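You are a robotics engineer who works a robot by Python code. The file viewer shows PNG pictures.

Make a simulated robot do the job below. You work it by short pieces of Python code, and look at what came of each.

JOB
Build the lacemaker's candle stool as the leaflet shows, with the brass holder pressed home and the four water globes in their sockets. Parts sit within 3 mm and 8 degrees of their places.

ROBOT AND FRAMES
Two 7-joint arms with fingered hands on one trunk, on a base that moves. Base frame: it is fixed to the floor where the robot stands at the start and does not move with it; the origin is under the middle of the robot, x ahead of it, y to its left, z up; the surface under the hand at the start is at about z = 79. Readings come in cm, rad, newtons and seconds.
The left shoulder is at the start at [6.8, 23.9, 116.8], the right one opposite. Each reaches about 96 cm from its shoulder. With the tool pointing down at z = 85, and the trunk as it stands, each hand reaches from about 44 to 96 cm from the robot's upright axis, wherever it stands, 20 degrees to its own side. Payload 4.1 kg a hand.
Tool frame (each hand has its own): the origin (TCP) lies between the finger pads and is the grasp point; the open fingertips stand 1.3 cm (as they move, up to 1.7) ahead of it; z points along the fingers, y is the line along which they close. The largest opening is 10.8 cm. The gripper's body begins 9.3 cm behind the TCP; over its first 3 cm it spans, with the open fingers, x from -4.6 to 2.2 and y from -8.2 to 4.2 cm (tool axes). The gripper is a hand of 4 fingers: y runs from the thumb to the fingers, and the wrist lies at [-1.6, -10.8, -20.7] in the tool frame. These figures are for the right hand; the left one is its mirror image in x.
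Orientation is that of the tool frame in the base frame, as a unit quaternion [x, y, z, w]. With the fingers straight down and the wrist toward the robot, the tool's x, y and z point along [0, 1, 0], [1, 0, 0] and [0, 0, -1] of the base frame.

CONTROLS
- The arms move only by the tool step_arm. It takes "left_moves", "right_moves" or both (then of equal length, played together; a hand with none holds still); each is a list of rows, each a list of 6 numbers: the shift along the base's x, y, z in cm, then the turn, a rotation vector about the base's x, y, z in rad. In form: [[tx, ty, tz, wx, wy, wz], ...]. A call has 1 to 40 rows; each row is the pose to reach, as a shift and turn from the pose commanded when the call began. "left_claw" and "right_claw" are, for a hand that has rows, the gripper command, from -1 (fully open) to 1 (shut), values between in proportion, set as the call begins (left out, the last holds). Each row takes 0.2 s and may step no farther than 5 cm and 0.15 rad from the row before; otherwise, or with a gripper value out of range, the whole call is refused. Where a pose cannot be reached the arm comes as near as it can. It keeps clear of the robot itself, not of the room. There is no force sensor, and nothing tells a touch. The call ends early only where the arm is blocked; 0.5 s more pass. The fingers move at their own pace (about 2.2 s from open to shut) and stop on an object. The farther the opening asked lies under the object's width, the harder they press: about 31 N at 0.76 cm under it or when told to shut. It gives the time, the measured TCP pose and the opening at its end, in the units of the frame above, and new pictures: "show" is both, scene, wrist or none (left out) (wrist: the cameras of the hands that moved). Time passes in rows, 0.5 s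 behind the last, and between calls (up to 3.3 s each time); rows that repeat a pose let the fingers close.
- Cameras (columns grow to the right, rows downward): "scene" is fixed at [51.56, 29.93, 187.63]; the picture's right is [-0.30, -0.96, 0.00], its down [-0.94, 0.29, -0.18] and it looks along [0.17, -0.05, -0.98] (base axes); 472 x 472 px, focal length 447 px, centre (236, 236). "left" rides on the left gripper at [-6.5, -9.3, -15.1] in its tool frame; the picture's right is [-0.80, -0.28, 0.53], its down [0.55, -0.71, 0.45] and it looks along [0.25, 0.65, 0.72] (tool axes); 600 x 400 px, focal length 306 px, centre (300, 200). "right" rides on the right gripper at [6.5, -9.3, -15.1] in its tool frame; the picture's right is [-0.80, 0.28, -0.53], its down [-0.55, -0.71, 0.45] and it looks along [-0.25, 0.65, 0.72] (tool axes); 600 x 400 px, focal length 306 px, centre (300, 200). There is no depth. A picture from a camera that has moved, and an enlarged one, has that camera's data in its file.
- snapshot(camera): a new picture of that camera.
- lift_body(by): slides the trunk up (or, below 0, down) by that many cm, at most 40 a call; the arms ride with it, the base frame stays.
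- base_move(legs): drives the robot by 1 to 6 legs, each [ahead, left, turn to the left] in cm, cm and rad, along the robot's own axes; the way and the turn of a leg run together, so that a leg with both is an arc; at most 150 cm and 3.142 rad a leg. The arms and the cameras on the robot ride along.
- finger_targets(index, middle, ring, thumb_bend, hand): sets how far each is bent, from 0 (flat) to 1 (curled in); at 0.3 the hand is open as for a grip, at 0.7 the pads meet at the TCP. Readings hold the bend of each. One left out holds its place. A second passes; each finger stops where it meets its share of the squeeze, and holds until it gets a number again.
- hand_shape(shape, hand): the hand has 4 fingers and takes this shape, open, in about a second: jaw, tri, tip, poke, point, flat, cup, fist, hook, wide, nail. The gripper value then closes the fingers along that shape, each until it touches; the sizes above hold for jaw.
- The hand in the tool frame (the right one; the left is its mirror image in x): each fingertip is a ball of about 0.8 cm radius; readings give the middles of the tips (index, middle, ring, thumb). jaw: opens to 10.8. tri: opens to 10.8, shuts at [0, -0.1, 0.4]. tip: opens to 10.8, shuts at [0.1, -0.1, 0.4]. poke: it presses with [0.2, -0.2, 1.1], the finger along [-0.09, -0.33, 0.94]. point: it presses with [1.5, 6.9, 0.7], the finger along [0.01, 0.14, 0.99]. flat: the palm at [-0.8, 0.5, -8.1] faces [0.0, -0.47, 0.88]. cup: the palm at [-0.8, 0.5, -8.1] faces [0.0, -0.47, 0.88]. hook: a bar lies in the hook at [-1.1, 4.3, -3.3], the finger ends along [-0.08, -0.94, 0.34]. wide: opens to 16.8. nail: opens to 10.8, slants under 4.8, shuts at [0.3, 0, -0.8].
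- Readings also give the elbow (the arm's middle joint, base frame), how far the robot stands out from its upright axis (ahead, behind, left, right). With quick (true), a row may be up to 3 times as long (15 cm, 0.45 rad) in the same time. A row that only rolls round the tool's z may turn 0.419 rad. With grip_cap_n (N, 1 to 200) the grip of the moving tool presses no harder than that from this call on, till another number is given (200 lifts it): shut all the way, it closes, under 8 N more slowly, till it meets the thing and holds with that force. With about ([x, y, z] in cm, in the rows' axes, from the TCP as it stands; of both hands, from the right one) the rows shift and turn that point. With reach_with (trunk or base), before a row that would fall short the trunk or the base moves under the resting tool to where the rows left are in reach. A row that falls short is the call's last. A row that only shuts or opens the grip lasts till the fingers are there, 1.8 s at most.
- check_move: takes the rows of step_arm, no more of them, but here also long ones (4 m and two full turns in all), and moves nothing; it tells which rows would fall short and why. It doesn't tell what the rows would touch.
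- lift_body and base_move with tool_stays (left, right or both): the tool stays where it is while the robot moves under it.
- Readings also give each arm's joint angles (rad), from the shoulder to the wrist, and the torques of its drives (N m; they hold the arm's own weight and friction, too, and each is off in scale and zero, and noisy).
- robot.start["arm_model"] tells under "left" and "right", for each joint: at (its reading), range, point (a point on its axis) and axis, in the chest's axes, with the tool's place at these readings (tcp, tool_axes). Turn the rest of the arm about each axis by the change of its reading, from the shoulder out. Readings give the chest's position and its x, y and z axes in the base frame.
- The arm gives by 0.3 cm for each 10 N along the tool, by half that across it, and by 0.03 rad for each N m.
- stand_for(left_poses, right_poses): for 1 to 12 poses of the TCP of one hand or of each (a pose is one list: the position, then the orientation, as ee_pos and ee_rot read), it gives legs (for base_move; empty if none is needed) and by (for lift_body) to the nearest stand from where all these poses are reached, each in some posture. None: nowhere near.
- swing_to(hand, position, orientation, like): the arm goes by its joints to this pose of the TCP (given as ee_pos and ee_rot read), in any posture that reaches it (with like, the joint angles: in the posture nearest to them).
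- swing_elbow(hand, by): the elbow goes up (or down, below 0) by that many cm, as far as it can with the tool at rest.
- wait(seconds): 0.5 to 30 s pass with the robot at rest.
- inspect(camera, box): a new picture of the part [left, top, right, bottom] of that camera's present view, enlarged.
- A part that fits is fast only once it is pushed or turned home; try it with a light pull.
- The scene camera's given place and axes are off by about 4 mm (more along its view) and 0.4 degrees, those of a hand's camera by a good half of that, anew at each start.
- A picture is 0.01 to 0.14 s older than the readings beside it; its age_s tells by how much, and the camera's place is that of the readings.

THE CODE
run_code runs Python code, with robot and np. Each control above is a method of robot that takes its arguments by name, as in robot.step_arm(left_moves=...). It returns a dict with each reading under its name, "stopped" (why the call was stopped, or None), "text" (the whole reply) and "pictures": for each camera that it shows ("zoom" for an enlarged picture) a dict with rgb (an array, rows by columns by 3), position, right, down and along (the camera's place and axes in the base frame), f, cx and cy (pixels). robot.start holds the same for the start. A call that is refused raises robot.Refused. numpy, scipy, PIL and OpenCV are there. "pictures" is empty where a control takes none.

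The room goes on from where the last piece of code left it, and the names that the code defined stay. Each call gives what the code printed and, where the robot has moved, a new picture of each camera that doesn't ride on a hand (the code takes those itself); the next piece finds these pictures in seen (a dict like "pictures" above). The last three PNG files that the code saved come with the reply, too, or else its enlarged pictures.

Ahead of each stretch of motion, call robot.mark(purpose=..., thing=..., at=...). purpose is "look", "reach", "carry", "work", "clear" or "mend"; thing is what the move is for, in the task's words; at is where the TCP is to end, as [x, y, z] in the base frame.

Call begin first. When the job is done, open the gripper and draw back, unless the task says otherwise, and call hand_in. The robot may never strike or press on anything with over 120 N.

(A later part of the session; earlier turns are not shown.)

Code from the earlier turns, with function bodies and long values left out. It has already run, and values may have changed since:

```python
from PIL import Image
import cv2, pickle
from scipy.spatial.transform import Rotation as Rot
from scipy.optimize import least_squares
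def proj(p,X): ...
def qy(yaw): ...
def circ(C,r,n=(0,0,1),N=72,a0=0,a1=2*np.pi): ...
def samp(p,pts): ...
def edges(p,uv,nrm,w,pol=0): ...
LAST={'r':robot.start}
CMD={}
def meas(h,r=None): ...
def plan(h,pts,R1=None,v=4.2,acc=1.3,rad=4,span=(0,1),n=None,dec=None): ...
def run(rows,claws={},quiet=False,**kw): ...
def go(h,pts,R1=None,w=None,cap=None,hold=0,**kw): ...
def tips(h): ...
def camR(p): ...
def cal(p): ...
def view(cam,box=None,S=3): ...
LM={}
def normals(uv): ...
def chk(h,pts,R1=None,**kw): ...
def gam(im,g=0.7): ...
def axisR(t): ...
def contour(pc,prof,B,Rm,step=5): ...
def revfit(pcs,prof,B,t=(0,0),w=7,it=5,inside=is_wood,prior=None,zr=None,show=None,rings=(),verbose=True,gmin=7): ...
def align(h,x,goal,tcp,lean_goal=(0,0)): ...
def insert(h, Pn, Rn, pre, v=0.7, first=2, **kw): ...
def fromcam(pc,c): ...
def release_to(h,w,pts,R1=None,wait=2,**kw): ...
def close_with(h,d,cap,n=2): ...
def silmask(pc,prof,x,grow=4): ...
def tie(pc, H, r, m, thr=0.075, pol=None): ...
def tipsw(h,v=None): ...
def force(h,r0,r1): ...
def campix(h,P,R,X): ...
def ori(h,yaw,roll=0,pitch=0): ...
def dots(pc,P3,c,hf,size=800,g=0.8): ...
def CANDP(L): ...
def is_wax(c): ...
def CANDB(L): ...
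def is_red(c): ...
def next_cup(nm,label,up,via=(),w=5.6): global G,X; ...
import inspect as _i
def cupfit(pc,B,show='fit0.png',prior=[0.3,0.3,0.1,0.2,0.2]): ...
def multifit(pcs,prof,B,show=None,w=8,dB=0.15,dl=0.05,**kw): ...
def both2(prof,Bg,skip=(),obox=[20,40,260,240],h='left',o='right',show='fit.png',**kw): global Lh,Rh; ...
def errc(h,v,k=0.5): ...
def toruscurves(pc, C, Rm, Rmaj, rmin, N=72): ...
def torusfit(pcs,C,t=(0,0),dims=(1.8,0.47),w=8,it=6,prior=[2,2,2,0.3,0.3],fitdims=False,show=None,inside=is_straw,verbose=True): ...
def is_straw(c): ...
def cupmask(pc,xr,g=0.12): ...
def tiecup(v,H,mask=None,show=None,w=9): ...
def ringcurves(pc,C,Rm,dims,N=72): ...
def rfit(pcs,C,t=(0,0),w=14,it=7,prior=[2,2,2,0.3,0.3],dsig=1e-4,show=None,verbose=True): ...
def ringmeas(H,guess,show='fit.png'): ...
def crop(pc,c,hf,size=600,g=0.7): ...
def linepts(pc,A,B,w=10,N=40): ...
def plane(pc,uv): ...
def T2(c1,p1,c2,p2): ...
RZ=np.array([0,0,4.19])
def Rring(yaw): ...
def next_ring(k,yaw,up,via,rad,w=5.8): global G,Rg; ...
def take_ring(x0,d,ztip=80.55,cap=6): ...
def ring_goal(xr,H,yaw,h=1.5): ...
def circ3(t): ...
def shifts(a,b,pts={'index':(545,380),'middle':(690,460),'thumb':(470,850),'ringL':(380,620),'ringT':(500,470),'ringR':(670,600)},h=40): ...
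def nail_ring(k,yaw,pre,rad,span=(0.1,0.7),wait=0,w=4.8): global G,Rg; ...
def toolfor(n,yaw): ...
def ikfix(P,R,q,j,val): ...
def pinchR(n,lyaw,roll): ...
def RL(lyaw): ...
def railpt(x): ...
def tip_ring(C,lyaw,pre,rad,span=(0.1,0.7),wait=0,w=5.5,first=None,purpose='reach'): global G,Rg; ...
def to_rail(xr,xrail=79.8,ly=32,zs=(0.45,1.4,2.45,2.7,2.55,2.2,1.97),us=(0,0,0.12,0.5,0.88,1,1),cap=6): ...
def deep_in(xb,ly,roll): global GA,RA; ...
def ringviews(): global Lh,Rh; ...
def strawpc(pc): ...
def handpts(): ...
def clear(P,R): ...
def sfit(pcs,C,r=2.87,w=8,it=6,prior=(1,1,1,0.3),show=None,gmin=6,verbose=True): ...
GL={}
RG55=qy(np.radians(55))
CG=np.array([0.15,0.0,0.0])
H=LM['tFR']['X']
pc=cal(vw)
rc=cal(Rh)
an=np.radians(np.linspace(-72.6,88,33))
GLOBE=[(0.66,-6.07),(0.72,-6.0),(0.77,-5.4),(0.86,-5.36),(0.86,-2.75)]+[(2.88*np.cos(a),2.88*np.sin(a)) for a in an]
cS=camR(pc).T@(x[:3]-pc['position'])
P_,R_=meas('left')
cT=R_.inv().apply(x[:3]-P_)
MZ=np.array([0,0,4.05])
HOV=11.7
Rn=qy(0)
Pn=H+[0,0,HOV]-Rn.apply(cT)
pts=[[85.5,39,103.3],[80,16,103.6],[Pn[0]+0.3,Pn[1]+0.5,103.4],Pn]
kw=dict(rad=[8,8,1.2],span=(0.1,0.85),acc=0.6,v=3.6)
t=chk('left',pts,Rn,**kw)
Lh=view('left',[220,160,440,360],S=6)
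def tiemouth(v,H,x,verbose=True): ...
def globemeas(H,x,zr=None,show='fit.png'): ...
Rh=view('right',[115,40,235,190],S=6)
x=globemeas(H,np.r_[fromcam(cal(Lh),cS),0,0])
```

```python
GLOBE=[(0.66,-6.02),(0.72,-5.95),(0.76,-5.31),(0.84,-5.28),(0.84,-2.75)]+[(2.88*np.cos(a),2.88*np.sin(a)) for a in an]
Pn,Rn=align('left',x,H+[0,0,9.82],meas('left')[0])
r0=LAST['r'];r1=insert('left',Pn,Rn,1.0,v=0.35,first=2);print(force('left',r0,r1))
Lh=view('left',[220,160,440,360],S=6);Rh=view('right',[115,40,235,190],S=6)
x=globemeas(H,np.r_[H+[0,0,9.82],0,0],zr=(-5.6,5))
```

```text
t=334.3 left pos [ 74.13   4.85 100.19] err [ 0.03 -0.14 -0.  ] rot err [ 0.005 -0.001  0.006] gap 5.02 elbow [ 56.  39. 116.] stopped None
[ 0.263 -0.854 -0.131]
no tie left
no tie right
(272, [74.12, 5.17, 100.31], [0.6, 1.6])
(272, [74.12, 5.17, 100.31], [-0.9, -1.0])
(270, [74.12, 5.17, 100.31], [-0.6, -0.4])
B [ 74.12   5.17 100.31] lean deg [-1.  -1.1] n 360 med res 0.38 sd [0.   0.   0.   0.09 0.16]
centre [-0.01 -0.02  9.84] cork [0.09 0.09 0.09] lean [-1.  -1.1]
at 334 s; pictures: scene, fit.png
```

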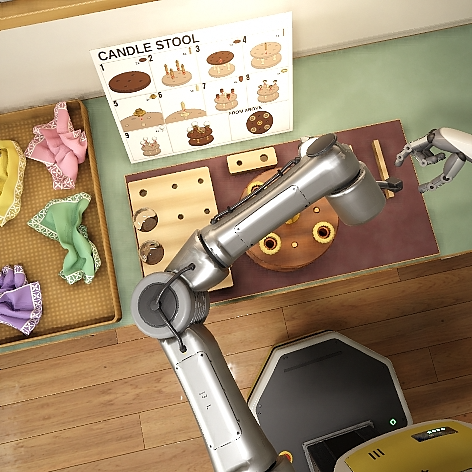

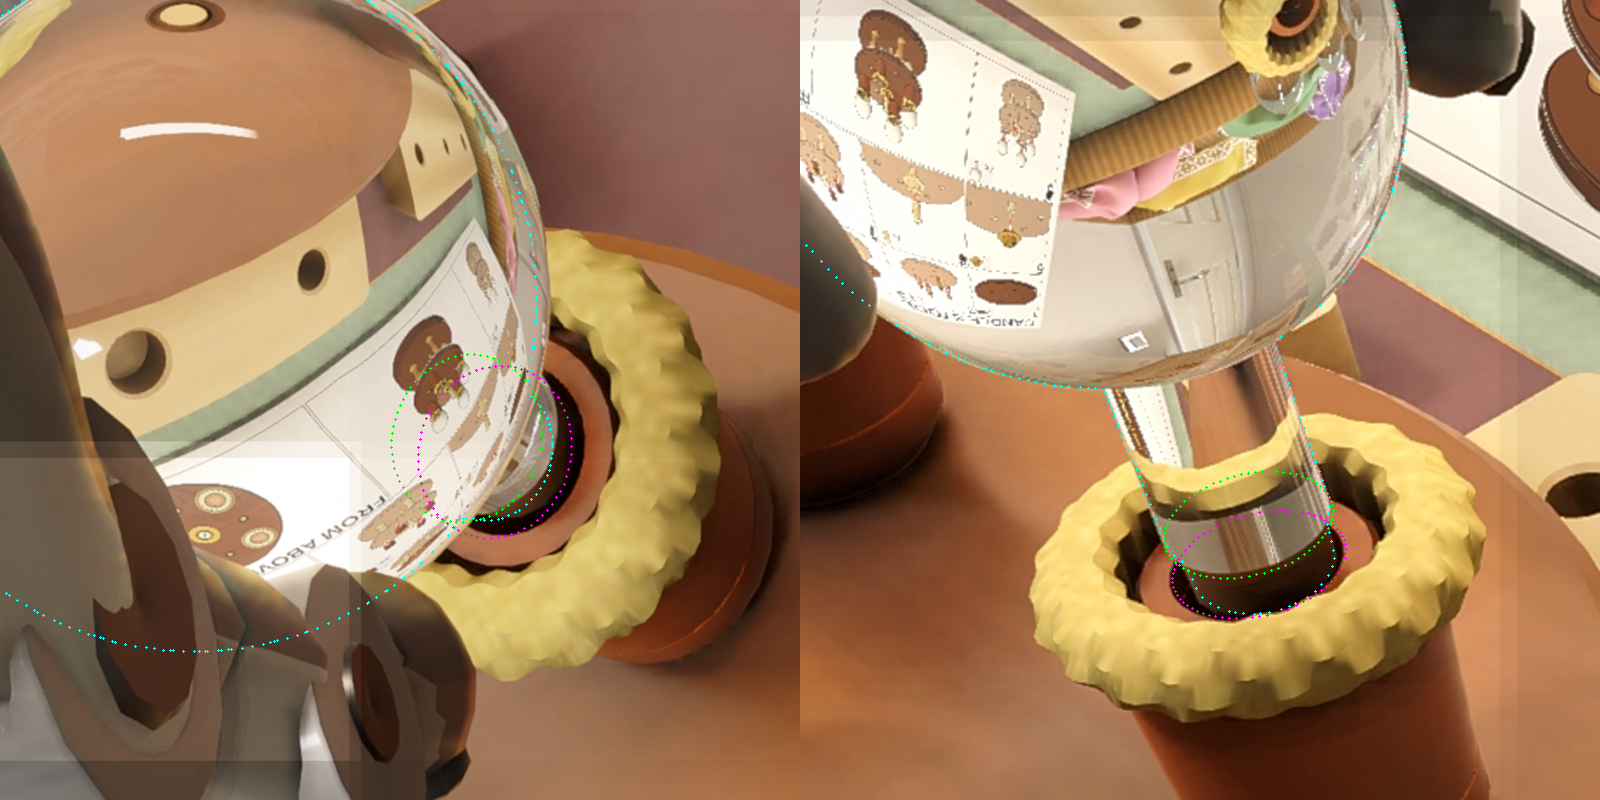

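```python
def sink(h,dz,v=0.35):
    n=int(np.ceil(dz/v));r0=LAST['r'];r1=run({h:[[0,0,-dz*k/n,0,0,0] for k in range(1,n+1)]});F=force(h,r0,r1);print('force',F,tips(h)[[0,1,3]].tolist());return F
def seatmeas(H,z,box=[115,60,235,210]):
    global Lh,Rh
    Lh=view('left',[220,160,440,360],S=6);Rh=view('right',box,S=6)
    pr=tiecup(Rh,H,lambda pc:cupmask(pc,np.r_[H+RZ,0,0]));xs=sfit([pr],H+[0,0,z],r=2.88,prior=(0.03,0.03,1,0.01),w=12,show='fit.png');print('centre over top',xs[:3]-H)
    pc=cal(Lh);xl=sfit([pc],fromcam(pc,cS),r=2.88,prior=(0.1,0.1,0.3,0.01),w=10,verbose=False);print('slip',xl[:3]-fromcam(pc,cS));return xs[2]-H[2]
F=sink('left',1.0)
assert F[2]>-5 and meas('left')[0][2]-CMD['left'][0][2]<0.28
F=sink('left',1.75)
z=seatmeas(H,7.1)
```

```text
t=335.6 left pos [74.1   4.88 99.06] err [-0.   -0.11 -0.13] rot err [ 0.005 -0.001  0.006] gap 5.02 elbow [ 56.  39. 115.] stopped None
force [-0.425  1.809 -0.584] [[-0.99, 3.16, 0.37], [0.89, 3.28, 0.44], [0.35, -3.59, 0.4]]
t=337.1 left pos [74.16  4.85 97.38] err [ 0.06 -0.14 -0.06] rot err [ 0.005 -0.001  0.006] gap 5.03 elbow [ 56.  39. 114.] stopped None
force [-1.647  0.555 -0.666] [[-0.99, 3.16, 0.37], [0.89, 3.28, 0.44], [0.35, -3.59, 0.4]]
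tie right [-0.06 -0.06  0.  ]
sphere [74.16  5.16 97.5   2.89] n 81 inl 69
centre over top [ 0.029 -0.029  7.031]
slip [ 0.127  0.044 -0.139]
at 337 s; pictures: scene, fit.png
```

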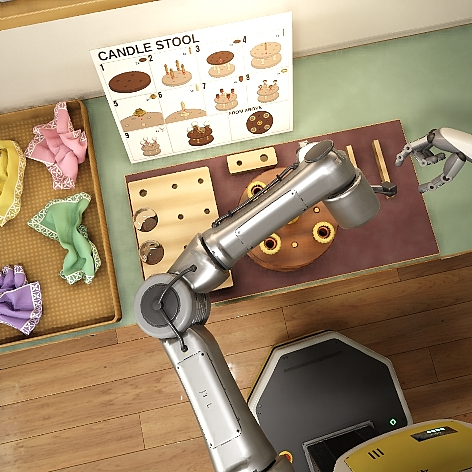

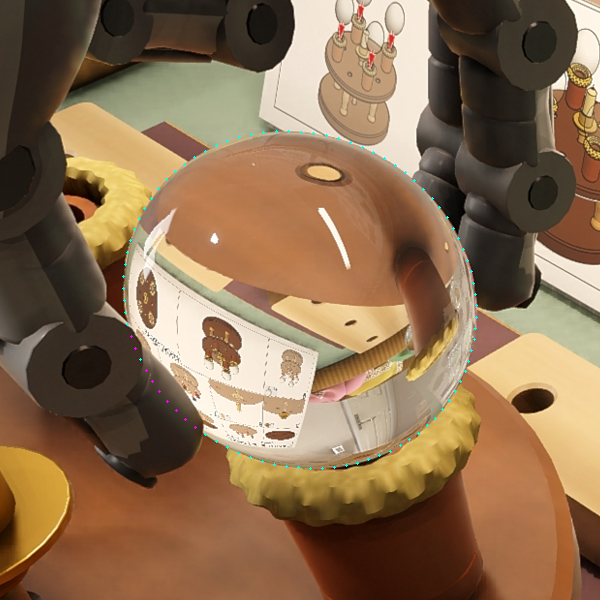

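```python
F=sink('left',0.3,v=0.15)
z=seatmeas(H,6.9)
```

```text
t=338.0 left pos [74.07  5.   97.33] err [-0.03  0.01  0.19] rot err [ 0.003 -0.003  0.006] gap 5.03 elbow [ 56.  39. 114.] stopped None
force [ 0.361 -0.01  -5.45 ] [[-0.96, 3.02, 0.41], [0.89, 3.28, 0.44], [0.35, -3.59, 0.4]]
tie right [-0.04 -0.03  0.  ]
sphere [74.09  5.2  97.53  2.89] n 80 inl 73
centre over top [-0.035  0.011  7.067]
slip [-0.003 -0.009  0.057]
at 338 s; pictures: scene, fit.png
```

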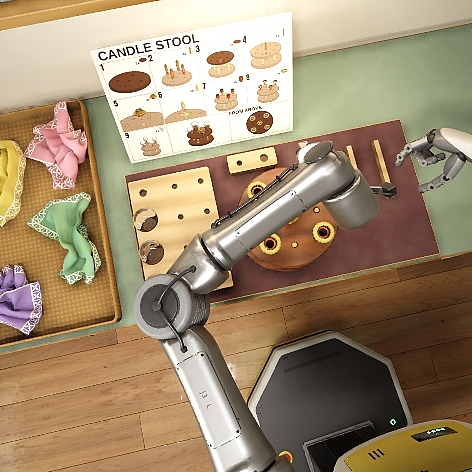

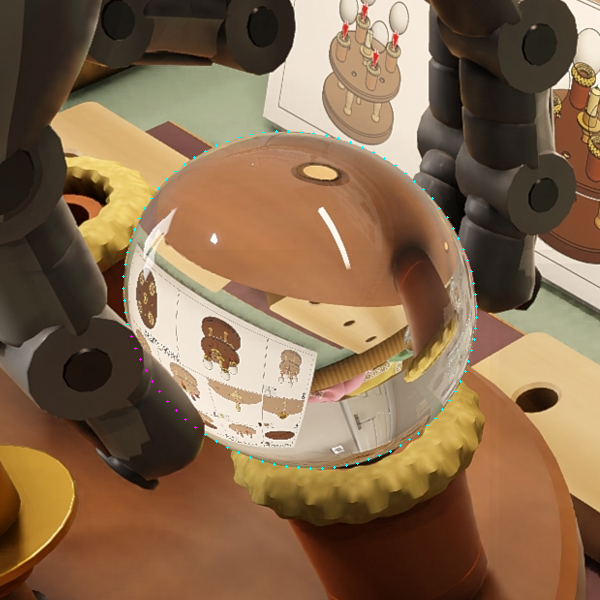

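```python
import inspect as _i
print(CMD)
print(meas('left'), meas('right'))
print(GL)
print(CG, HOV, MZ)
```

```text
{'left': (array([74.104,  4.995, 97.142]), Rotation.from_matrix(array([[ 0.   ,  1.   , -0.004],
                            [ 1.   ,  0.   ,  0.004],
                            [ 0.004, -0.004, -1.   ]]))), 'right': (array([ 68., -14.,  99.]), Rotation.from_matrix(array([[-0.28 ,  0.94 , -0.196],
                            [ 0.77 ,  0.342,  0.539],
                            [ 0.574,  0.   , -0.819]])))}
(array([74.07,  5.  , 97.33]), Rotation.from_matrix(array([[-0.006,  1.   , -0.001],
                            [ 1.   ,  0.006,  0.007],
                            [ 0.007, -0.001, -1.   ]]))) (array([ 67.71, -14.12,  99.06]), Rotation.from_matrix(array([[-0.276,  0.94 , -0.199],
                            [ 0.768,  0.34 ,  0.542],
                            [ 0.578, -0.003, -0.816]])))
{'g4': array([86.473, 41.778, 86.32 ,  2.855]), 'g3': array([78.7  , 42.507, 86.32 ,  2.868]), 'g2': array([70.902, 43.211, 86.32 ,  2.864]), 'g1': array([63.12 , 43.93 , 86.32 ,  2.866])}
[0.15 0.   0.  ] 11.7 [0.   0.   4.05]
at 338 s; pictures: none, as the robot has not moved
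```

```python
print(tips('left'))
print(tipsw('left'))
print(LAST['r']['text'])
a=robot.snapshot(camera='scene')['pictures']['scene']['rgb']
b=robot.snapshot(camera='right')['pictures']['right']['rgb']
c=robot.snapshot(camera='left')['pictures']['left']['rgb']
Image.fromarray(a).resize((944,944),Image.LANCZOS).save('a.png')
Image.fromarray(np.hstack([b,c])).save('b.png')
print(RG55.as_matrix())
```

```text
[[-0.96  3.02  0.41]
 [ 0.89  3.28  0.44]
 [ 2.71 -0.44 -7.1 ]
 [ 0.35 -3.59  0.4 ]]
[[ 77.095   4.06   96.909]
 [ 77.344   5.912  96.892]
 [ 73.625   7.657 104.45 ]
 [ 70.478   5.332  96.937]]
t: 338.0
left_ee_pos: [74.07, 5.0, 97.33]
left_ee_rot: [0.705, 0.709, 0.002, -0.003]
left_finger_gap: 5.03
left_shape: tri
left_bend: [0.53, 0.52, 1.0, 0.52]
left_fingertips: [[-0.96, 3.02, 0.41], [0.89, 3.28, 0.44], [2.71, -0.44, -7.1], [0.35, -3.59, 0.4]]
left_joint angles: [1.33, 0.515, -0.962, 1.602, -2.349, 1.616, -1.957]
left_joint torques: [34.67, 9.56, 12.78, 1.36, 0.21, 0.27, -0.36]
left_elbow: [55.51, 38.72, 114.13]
right_ee_pos: [67.71, -14.12, 99.06]
right_ee_rot: [0.548, 0.78, 0.173, -0.249]
right_finger_gap: 5.6
right_shape: tip
right_bend: [0.49, 0.93, 0.95, 0.48]
right_fingertips: [[0.02, 3.45, 0.46], [-0.96, -0.44, -5.11], [-2.69, -0.72, -5.97], [-0.26, -3.53, 0.3]]
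right_joint angles: [0.827, 1.326, -0.869, 1.733, -1.175, 0.752, -2.948]
right_joint torques: [18.96, 13.57, 9.28, 1.85, 1.31, -0.89, 0.04]
right_elbow: [35.02, -49.97, 114.68]
left joints allow a turn about the tool's z of: [0.873, -2.094]
trunk travel left (down, up): [-68.2, 25.8]
robot x, y, heading: [9.0, 8.19, -0.005]
stands out: [72.1, 28.9, 38.1, 65.1]
chest position: [9.48, 7.66, 117.65]
chest axes: [[1.0, -0.0018, -0.0041], [0.0018, 1.0, 0.0016], [0.0041, -0.0016, 1.0]]
[[-0.819  0.574  0.   ]
 [ 0.574  0.819  0.   ]
 [ 0.     0.    -1.   ]]
at 338 s; pictures: a.png, b.png
```

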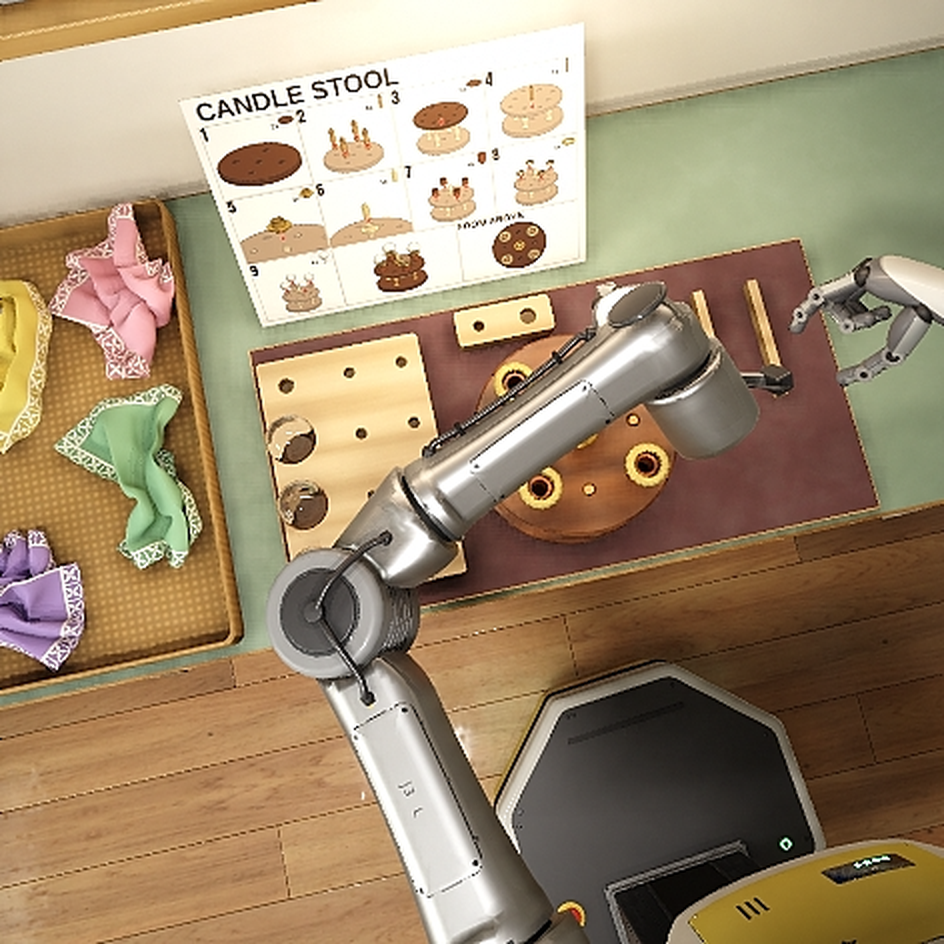

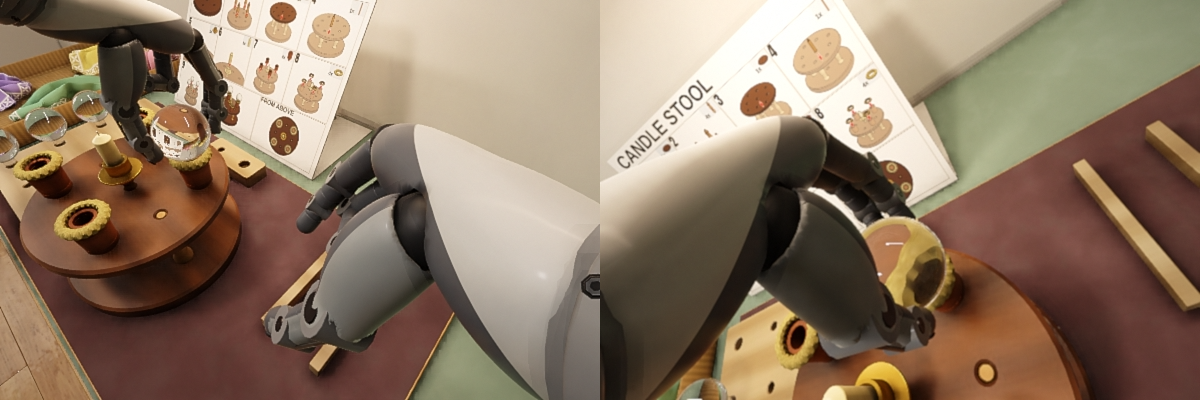

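```python
CG=np.array([0.3,0,-0.1])
C=GL['g3'][:3].copy();G=C-RG55.apply(CG)
p=CMD['left'][0]
robot.mark(purpose='reach',thing='second water globe',at=[float(v) for v in G])
pts=[np.r_[p[:2],103.6],np.r_[p[0]+1.0,20,103.6],np.r_[G[:2],99],G]
r=release_to('left',7.2,pts,RG55,wait=3,v=3.8,acc=0.9,dec=0.45,rad=3,span=(0.22,0.72))
pc=cal(view('left'))
xs=sfit([pc],C,r=2.88,prior=(1,1,0.02,0.01),show='fit.png')
P,R=meas('left');print('centre in tool',R.inv().apply(xs[:3]-P),xs[:3]-C)
Image.fromarray(pc['rgb']).resize((1200,800),Image.LANCZOS).save('a.png')
Rh=view('right',[20,40,260,280],S=4);Image.fromarray(Rh['rgb']).save('b.png')
```

```text
t=344.5 left pos [79.03 42.37 86.15] err [ 0.08  0.04 -0.07] rot err [ 0.002 -0.001 -0.   ] gap 7.32 elbow [ 47.  57. 112.] stopped None
sphere [78.66 42.79 86.31  2.87] n 58 inl 49
centre in tool [ 0.543  0.128 -0.159] [-0.041  0.28  -0.01 ]
at 344 s; pictures: scene, fit.png, a.png, b.png
```

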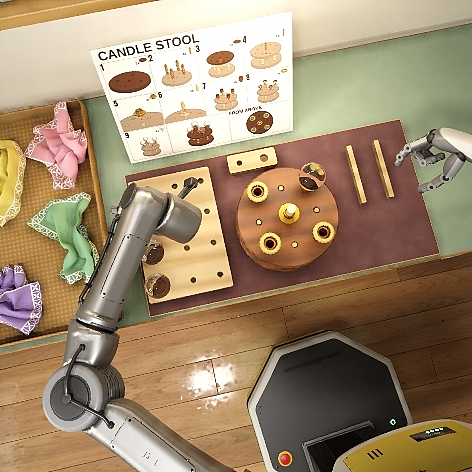

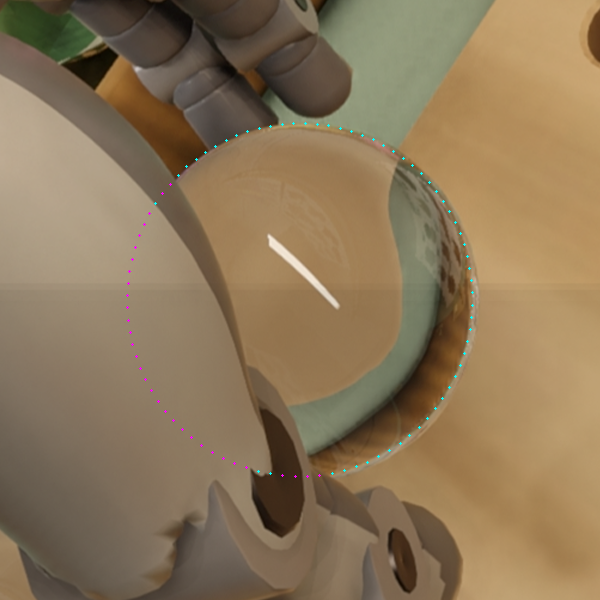

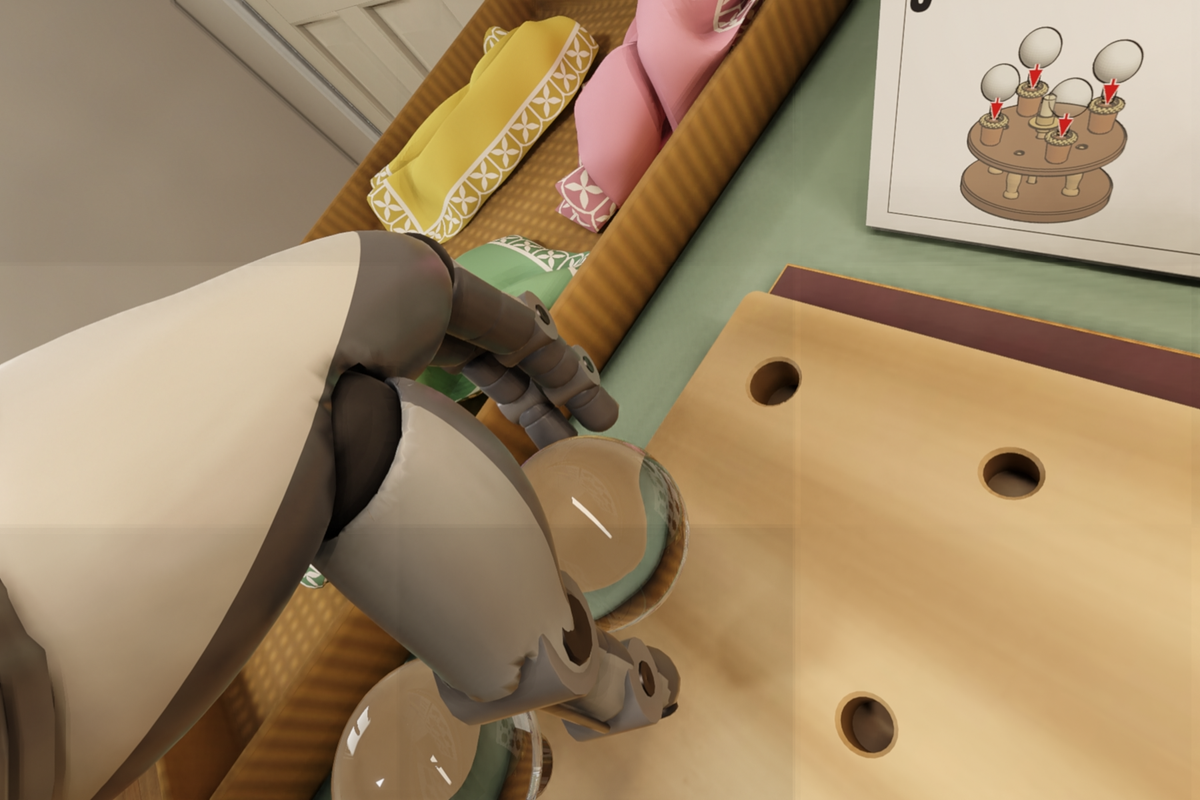

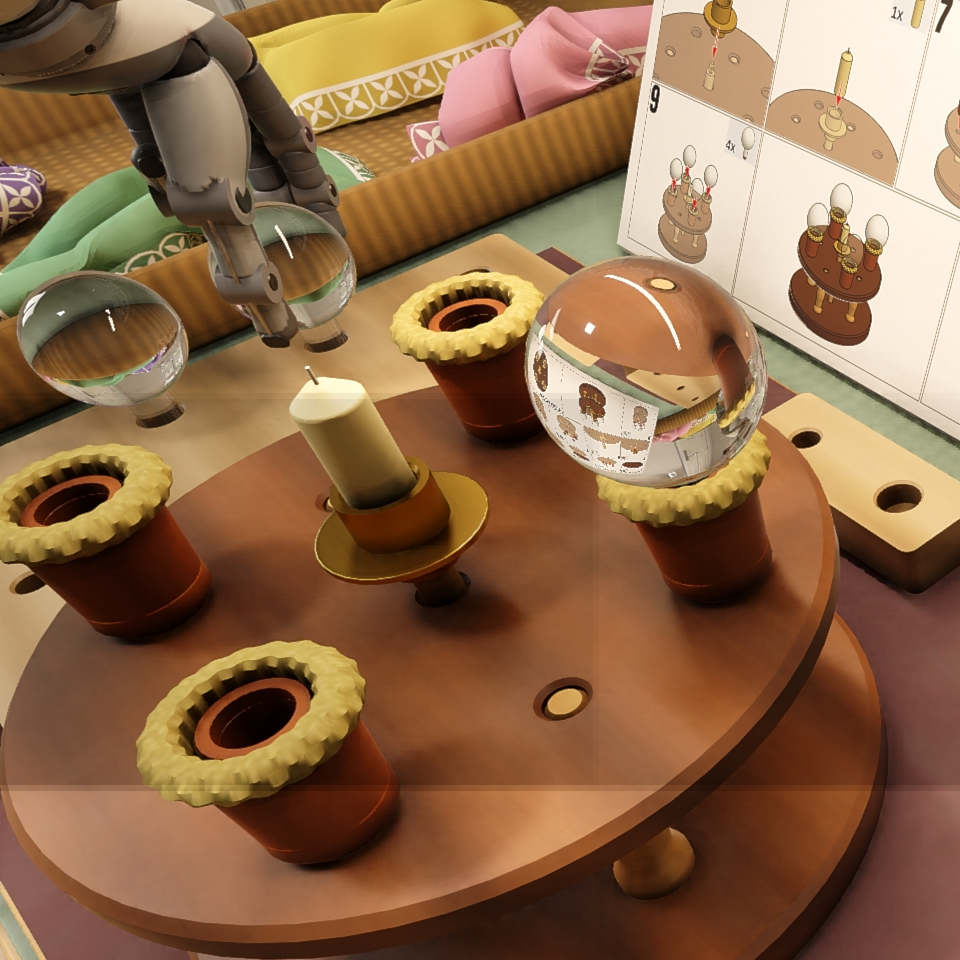

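```python
ct=R.inv().apply(xs[:3]-P)
d=0.8*R.apply(ct-np.array([0.33,0,-0.12]));d[2]=0
print(d)
r=close_with('left',d,10,n=1)
pc=cal(view('left'))
xs2=sfit([pc],xs[:3],r=2.88,prior=(1,1,0.02,0.01),show='fit.png')
P,R=meas('left');print('centre in tool',R.inv().apply(xs2[:3]-P),xs2[:3]-xs[:3])
cS_old=cS.copy();cS=camR(pc).T@(xs2[:3]-pc['position']);print(cS,cS_old)
```

```text
[-0.081  0.182  0.   ]
t=346.4 left pos [79.05 42.58 86.12] err [ 0.19  0.06 -0.1 ] rot err [ 0.  0. -0.] gap 5.05 elbow [ 46.  57. 112.] stopped None
[[-0.89, 3.07, 0.41], [0.88, 3.22, 0.42], [2.75, -0.84, -6.55], [0.35, -3.63, 0.34]]
sphere [78.61 42.65 86.3   2.87] n 52 inl 39
centre in tool [ 0.406 -0.196 -0.181] [-0.053 -0.134 -0.009]
[-0.156  3.866 18.366] [-0.124  3.903 18.242]
at 346 s; pictures: scene, fit.png
```

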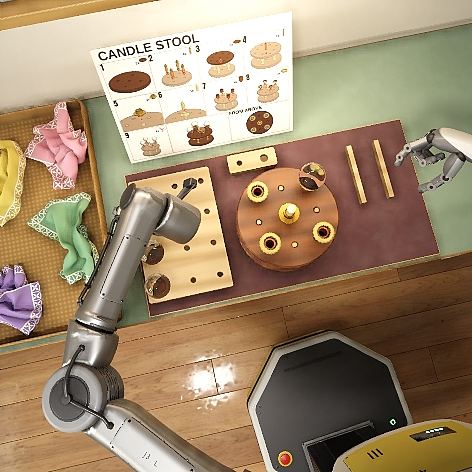

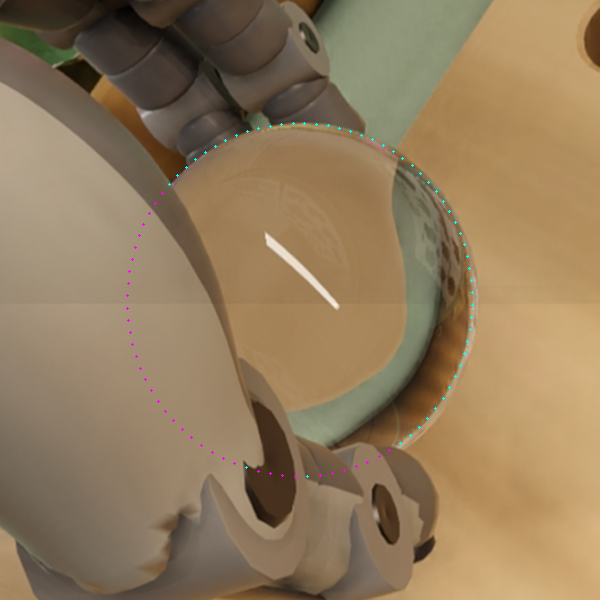

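```python
H=LM['tNR']['X'].copy()
robot.mark(purpose='carry',thing='second water globe',at=[float(v) for v in H+[0,0,6.85]])
p=CMD['left'][0]
go('left',[p+[0,0,5]],acc=0.35,v=1.2)
pc=cal(view('left'));P,R=meas('left')
x,_=revfit([pc],GLOBE,fromcam(pc,cS),inside=None,prior=[0.15,0.15,0.15,0.03,0.03],show='fit.png')
cT=R.inv().apply(x[:3]-P);print('cT',cT,'slip',x[:3]-fromcam(pc,cS),tips('left')[[0,1,3]].tolist())
Rh=view('right',[20,40,140,160],S=6);Image.fromarray(Rh['rgb']).save('b.png')
```

```text
t=348.5 left pos [78.88 42.53 91.35] err [0.02 0.01 0.13] rot err [ 0.  0. -0.] gap 5.05 elbow [ 46.  57. 114.] stopped None
B [78.6  43.1  91.04] lean deg [0.3 2.9] n 101 med res 0.57 sd [0.01 0.02 0.03 0.13 0.12]
cT [0.559 0.306 0.312] slip [-0.008  0.326 -0.315] [[-0.89, 3.07, 0.41], [0.88, 3.22, 0.42], [0.35, -3.63, 0.34]]
at 348 s; pictures: scene, fit.png, b.png
```

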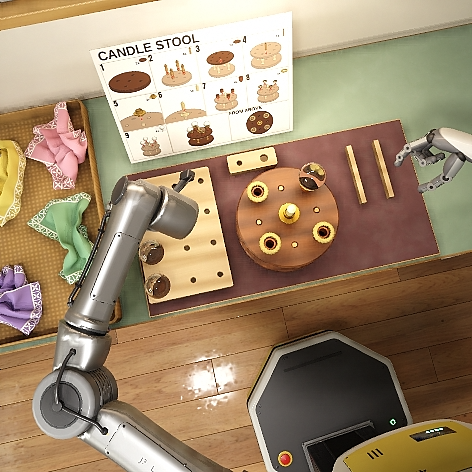

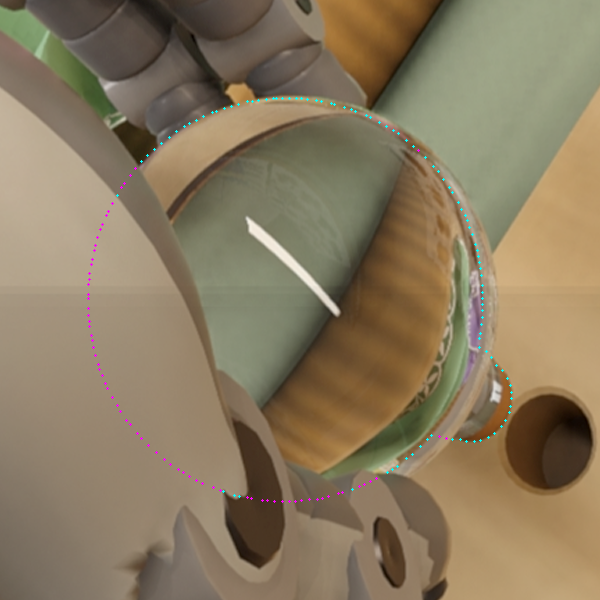

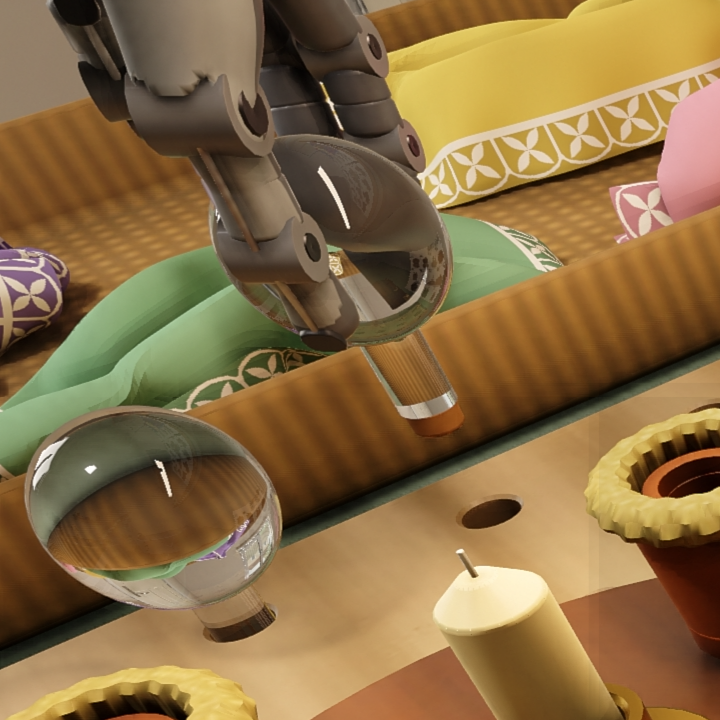

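```python
c0=fromcam(pc,cS)
M,nr=contour(pc,GLOBE,c0,np.eye(3));W=M+c0
im=dots(pc,[W],proj(pc,c0),230*pc['f']/918*0.9,size=900,g=0.9)
Image.fromarray(im).save('a.png')
x,_=revfit([pc],GLOBE,c0,inside=None,prior=[0.03,0.03,0.03,0.03,0.03],w=3,show='fit.png')
print(x[:3]-c0)
```

```text
B [78.62 42.78 91.31] lean deg [0.3 1.1] n 102 med res 0.47 sd [0.01 0.01 0.02 0.11 0.12]
[ 0.009  0.008 -0.039]
at 348 s; pictures: a.png, fit.png
```

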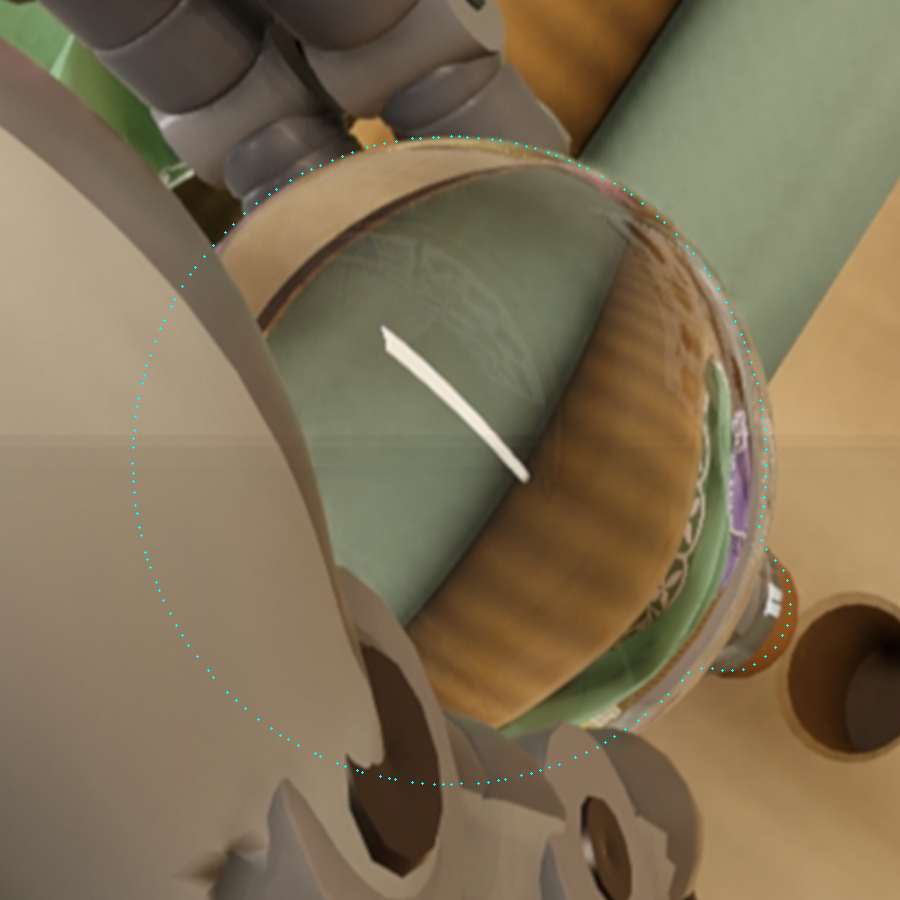

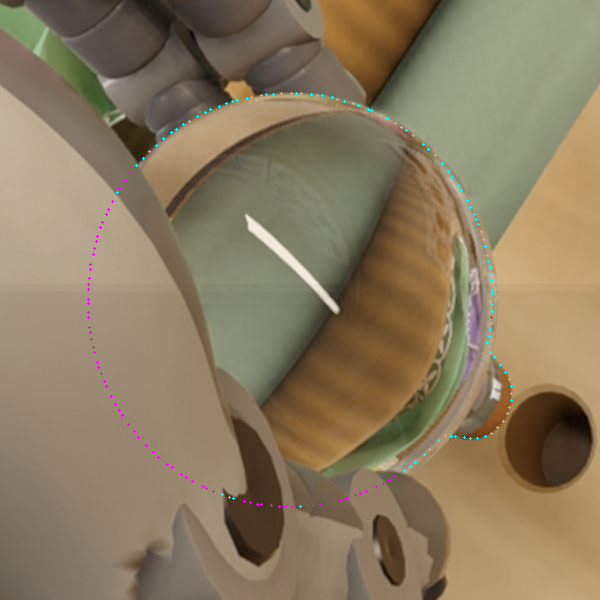

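```python
cT=np.array([0.37,-0.12,-0.15])
Rn=qy(0) if isinstance(qy(0),Rot) else None
print(Rn.as_matrix() if Rn is not None else qy(0))
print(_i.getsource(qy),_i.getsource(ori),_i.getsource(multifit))
```

```text
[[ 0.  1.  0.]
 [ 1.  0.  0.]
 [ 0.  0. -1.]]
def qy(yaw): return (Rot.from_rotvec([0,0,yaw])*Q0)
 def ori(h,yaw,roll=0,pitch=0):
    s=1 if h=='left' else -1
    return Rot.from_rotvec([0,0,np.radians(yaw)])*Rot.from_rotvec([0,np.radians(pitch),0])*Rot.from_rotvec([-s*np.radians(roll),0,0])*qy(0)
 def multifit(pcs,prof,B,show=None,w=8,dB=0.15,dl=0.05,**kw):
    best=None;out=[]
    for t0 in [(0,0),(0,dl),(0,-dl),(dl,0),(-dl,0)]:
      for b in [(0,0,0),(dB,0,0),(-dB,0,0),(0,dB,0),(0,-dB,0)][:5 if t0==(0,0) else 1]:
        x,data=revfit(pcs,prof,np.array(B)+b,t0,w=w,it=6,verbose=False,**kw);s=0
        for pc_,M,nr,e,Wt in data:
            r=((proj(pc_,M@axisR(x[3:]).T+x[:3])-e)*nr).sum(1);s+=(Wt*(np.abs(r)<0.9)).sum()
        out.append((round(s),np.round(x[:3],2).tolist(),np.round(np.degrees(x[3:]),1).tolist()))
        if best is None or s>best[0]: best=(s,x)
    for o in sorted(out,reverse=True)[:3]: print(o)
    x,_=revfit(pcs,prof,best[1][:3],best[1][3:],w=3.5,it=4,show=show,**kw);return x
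at 348 s; pictures: none, as the robot has not moved
```

```python
Rn=qy(0)
T=H+[0,0,HOV]-Rn.apply(cT);p=CMD['left'][0]
pts=[np.r_[p[0]-1.5,p[1]-2,103.2],np.r_[63.3,19,103.4],np.r_[T[:2],103.2],T]
rows=plan('left',pts,Rn,v=3.6,acc=0.6,rad=5,span=(0.1,0.85))
t=robot.check_move(left_moves=rows)['text'];print(len(rows),t[:200])
assert 'every row' in t
run({'left':rows})
print(tips('left')[[0,1,3]].tolist())
c=campix('right',*meas('right'),H+[0,0,8]);print(c)
BOX={'tNR':[max(c[0]-65,0),c[1]-80,max(c[0]-65,0)+130,c[1]+80]}
Lh=view('left',[220,160,440,360],S=6);Rh=view('right',BOX['tNR'],S=6)
Image.fromarray(Rh['rgb']).save('b.png')
x=globemeas(H,np.r_[fromcam(cal(Lh),cS),0,0])
```

```text
20 every row is in reach
left fingertips at the last pose, as now bent (base frame): [[65.8, 5.0, 101.6], [65.9, 6.8, 101.6], [62.3, 8.6, 109.1], [59.1, 6.2, 101.7]]
t=353.0 left pos [ 62.81   5.85 102.03] err [ 0.12 -0.04  0.01] rot err [-0.     0.003  0.003] gap 5.06 elbow [ 55.  41. 121.] stopped None
[[-0.89, 3.07, 0.41], [0.88, 3.22, 0.42], [0.35, -3.63, 0.34]]
[55, 184]
tie left [0.11 0.01 0.11] 63 res 0.24
tie right [0.02 0.   0.01] 84 res 0.26
(372, [62.74, 5.98, 102.23], [0.2, -0.0])
(358, [62.74, 5.98, 102.24], [0.2, -0.0])
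(358, [62.74, 5.98, 102.24], [0.2, -0.0])
B [ 62.74   5.98 102.24] lean deg [ 0.2 -0. ] n 466 med res 0.50 sd [0.   0.   0.   0.03 0.04]
centre [ 0.17 -0.29 11.77] cork [ 0.15 -0.28  2.02] lean [ 0.2 -0. ]
at 353 s; pictures: scene, b.png, fit.png
```

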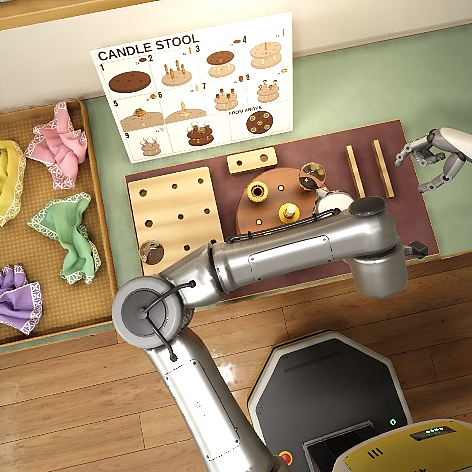

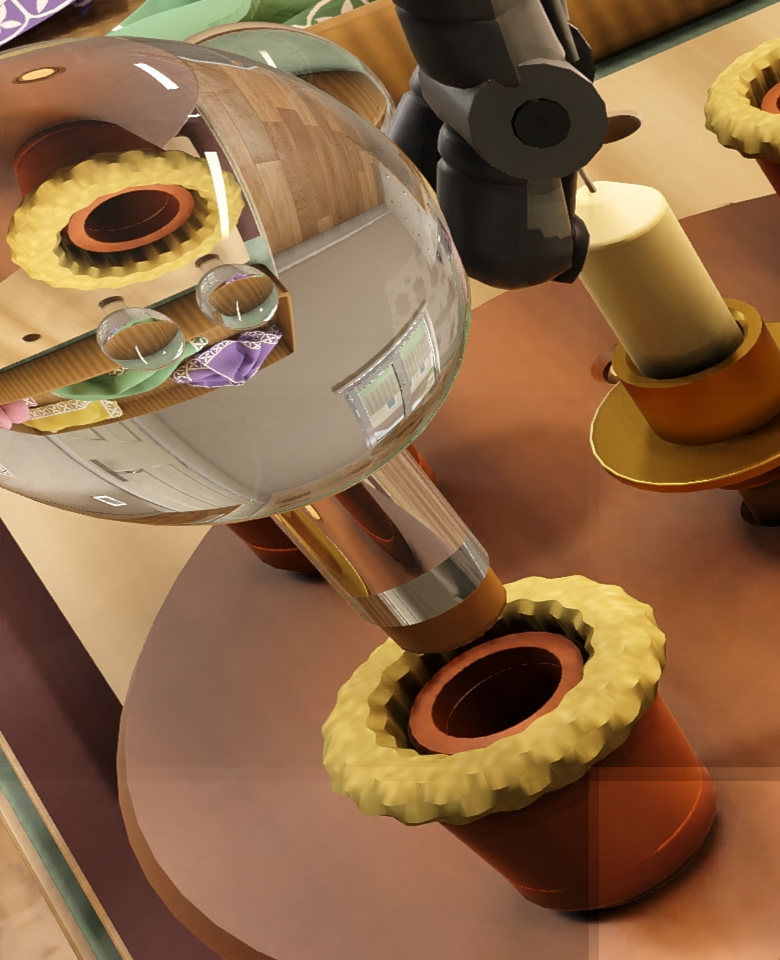

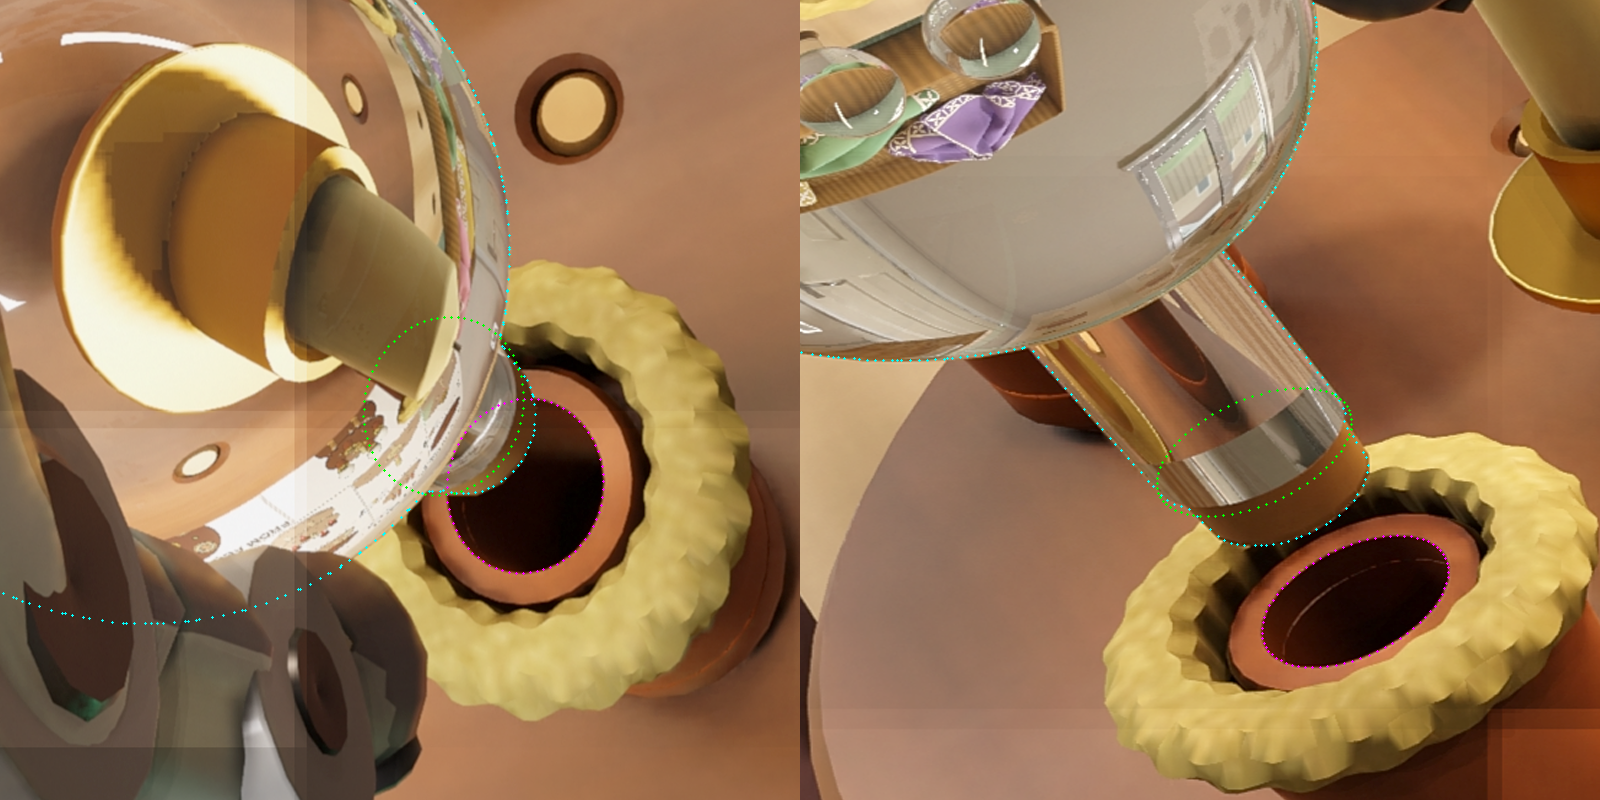

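```python
Pn,Rn=align('left',x,H+[0,0,9.82],meas('left')[0]);insert('left',Pn,Rn,1.0,v=0.35,first=2)
Lh=view('left',[220,160,440,360],S=6);Rh=view('right',BOX['tNR'],S=6)
x=globemeas(H,np.r_[H+[0,0,9.85],0,0])
```

```text
t=354.5 left pos [ 62.47   6.21 100.08] err [-0.06  0.03  0.01] rot err [0.    0.006 0.003] gap 5.06 elbow [ 55.  41. 120.] stopped None
no tie left
no tie right
(272, [62.5, 6.3, 100.34], [0.2, 1.9])
(263, [62.5, 6.3, 100.34], [0.2, 2.0])
(261, [62.51, 6.37, 100.31], [0.4, 2.5])
B [ 62.5    6.31 100.34] lean deg [0.3 2. ] n 395 med res 0.55 sd [0.   0.   0.   0.03 0.05]
centre [-0.07  0.04  9.87] cork [-0.09 -0.16  0.13] lean [0.3 2. ]
at 354 s; pictures: scene, fit.png
```

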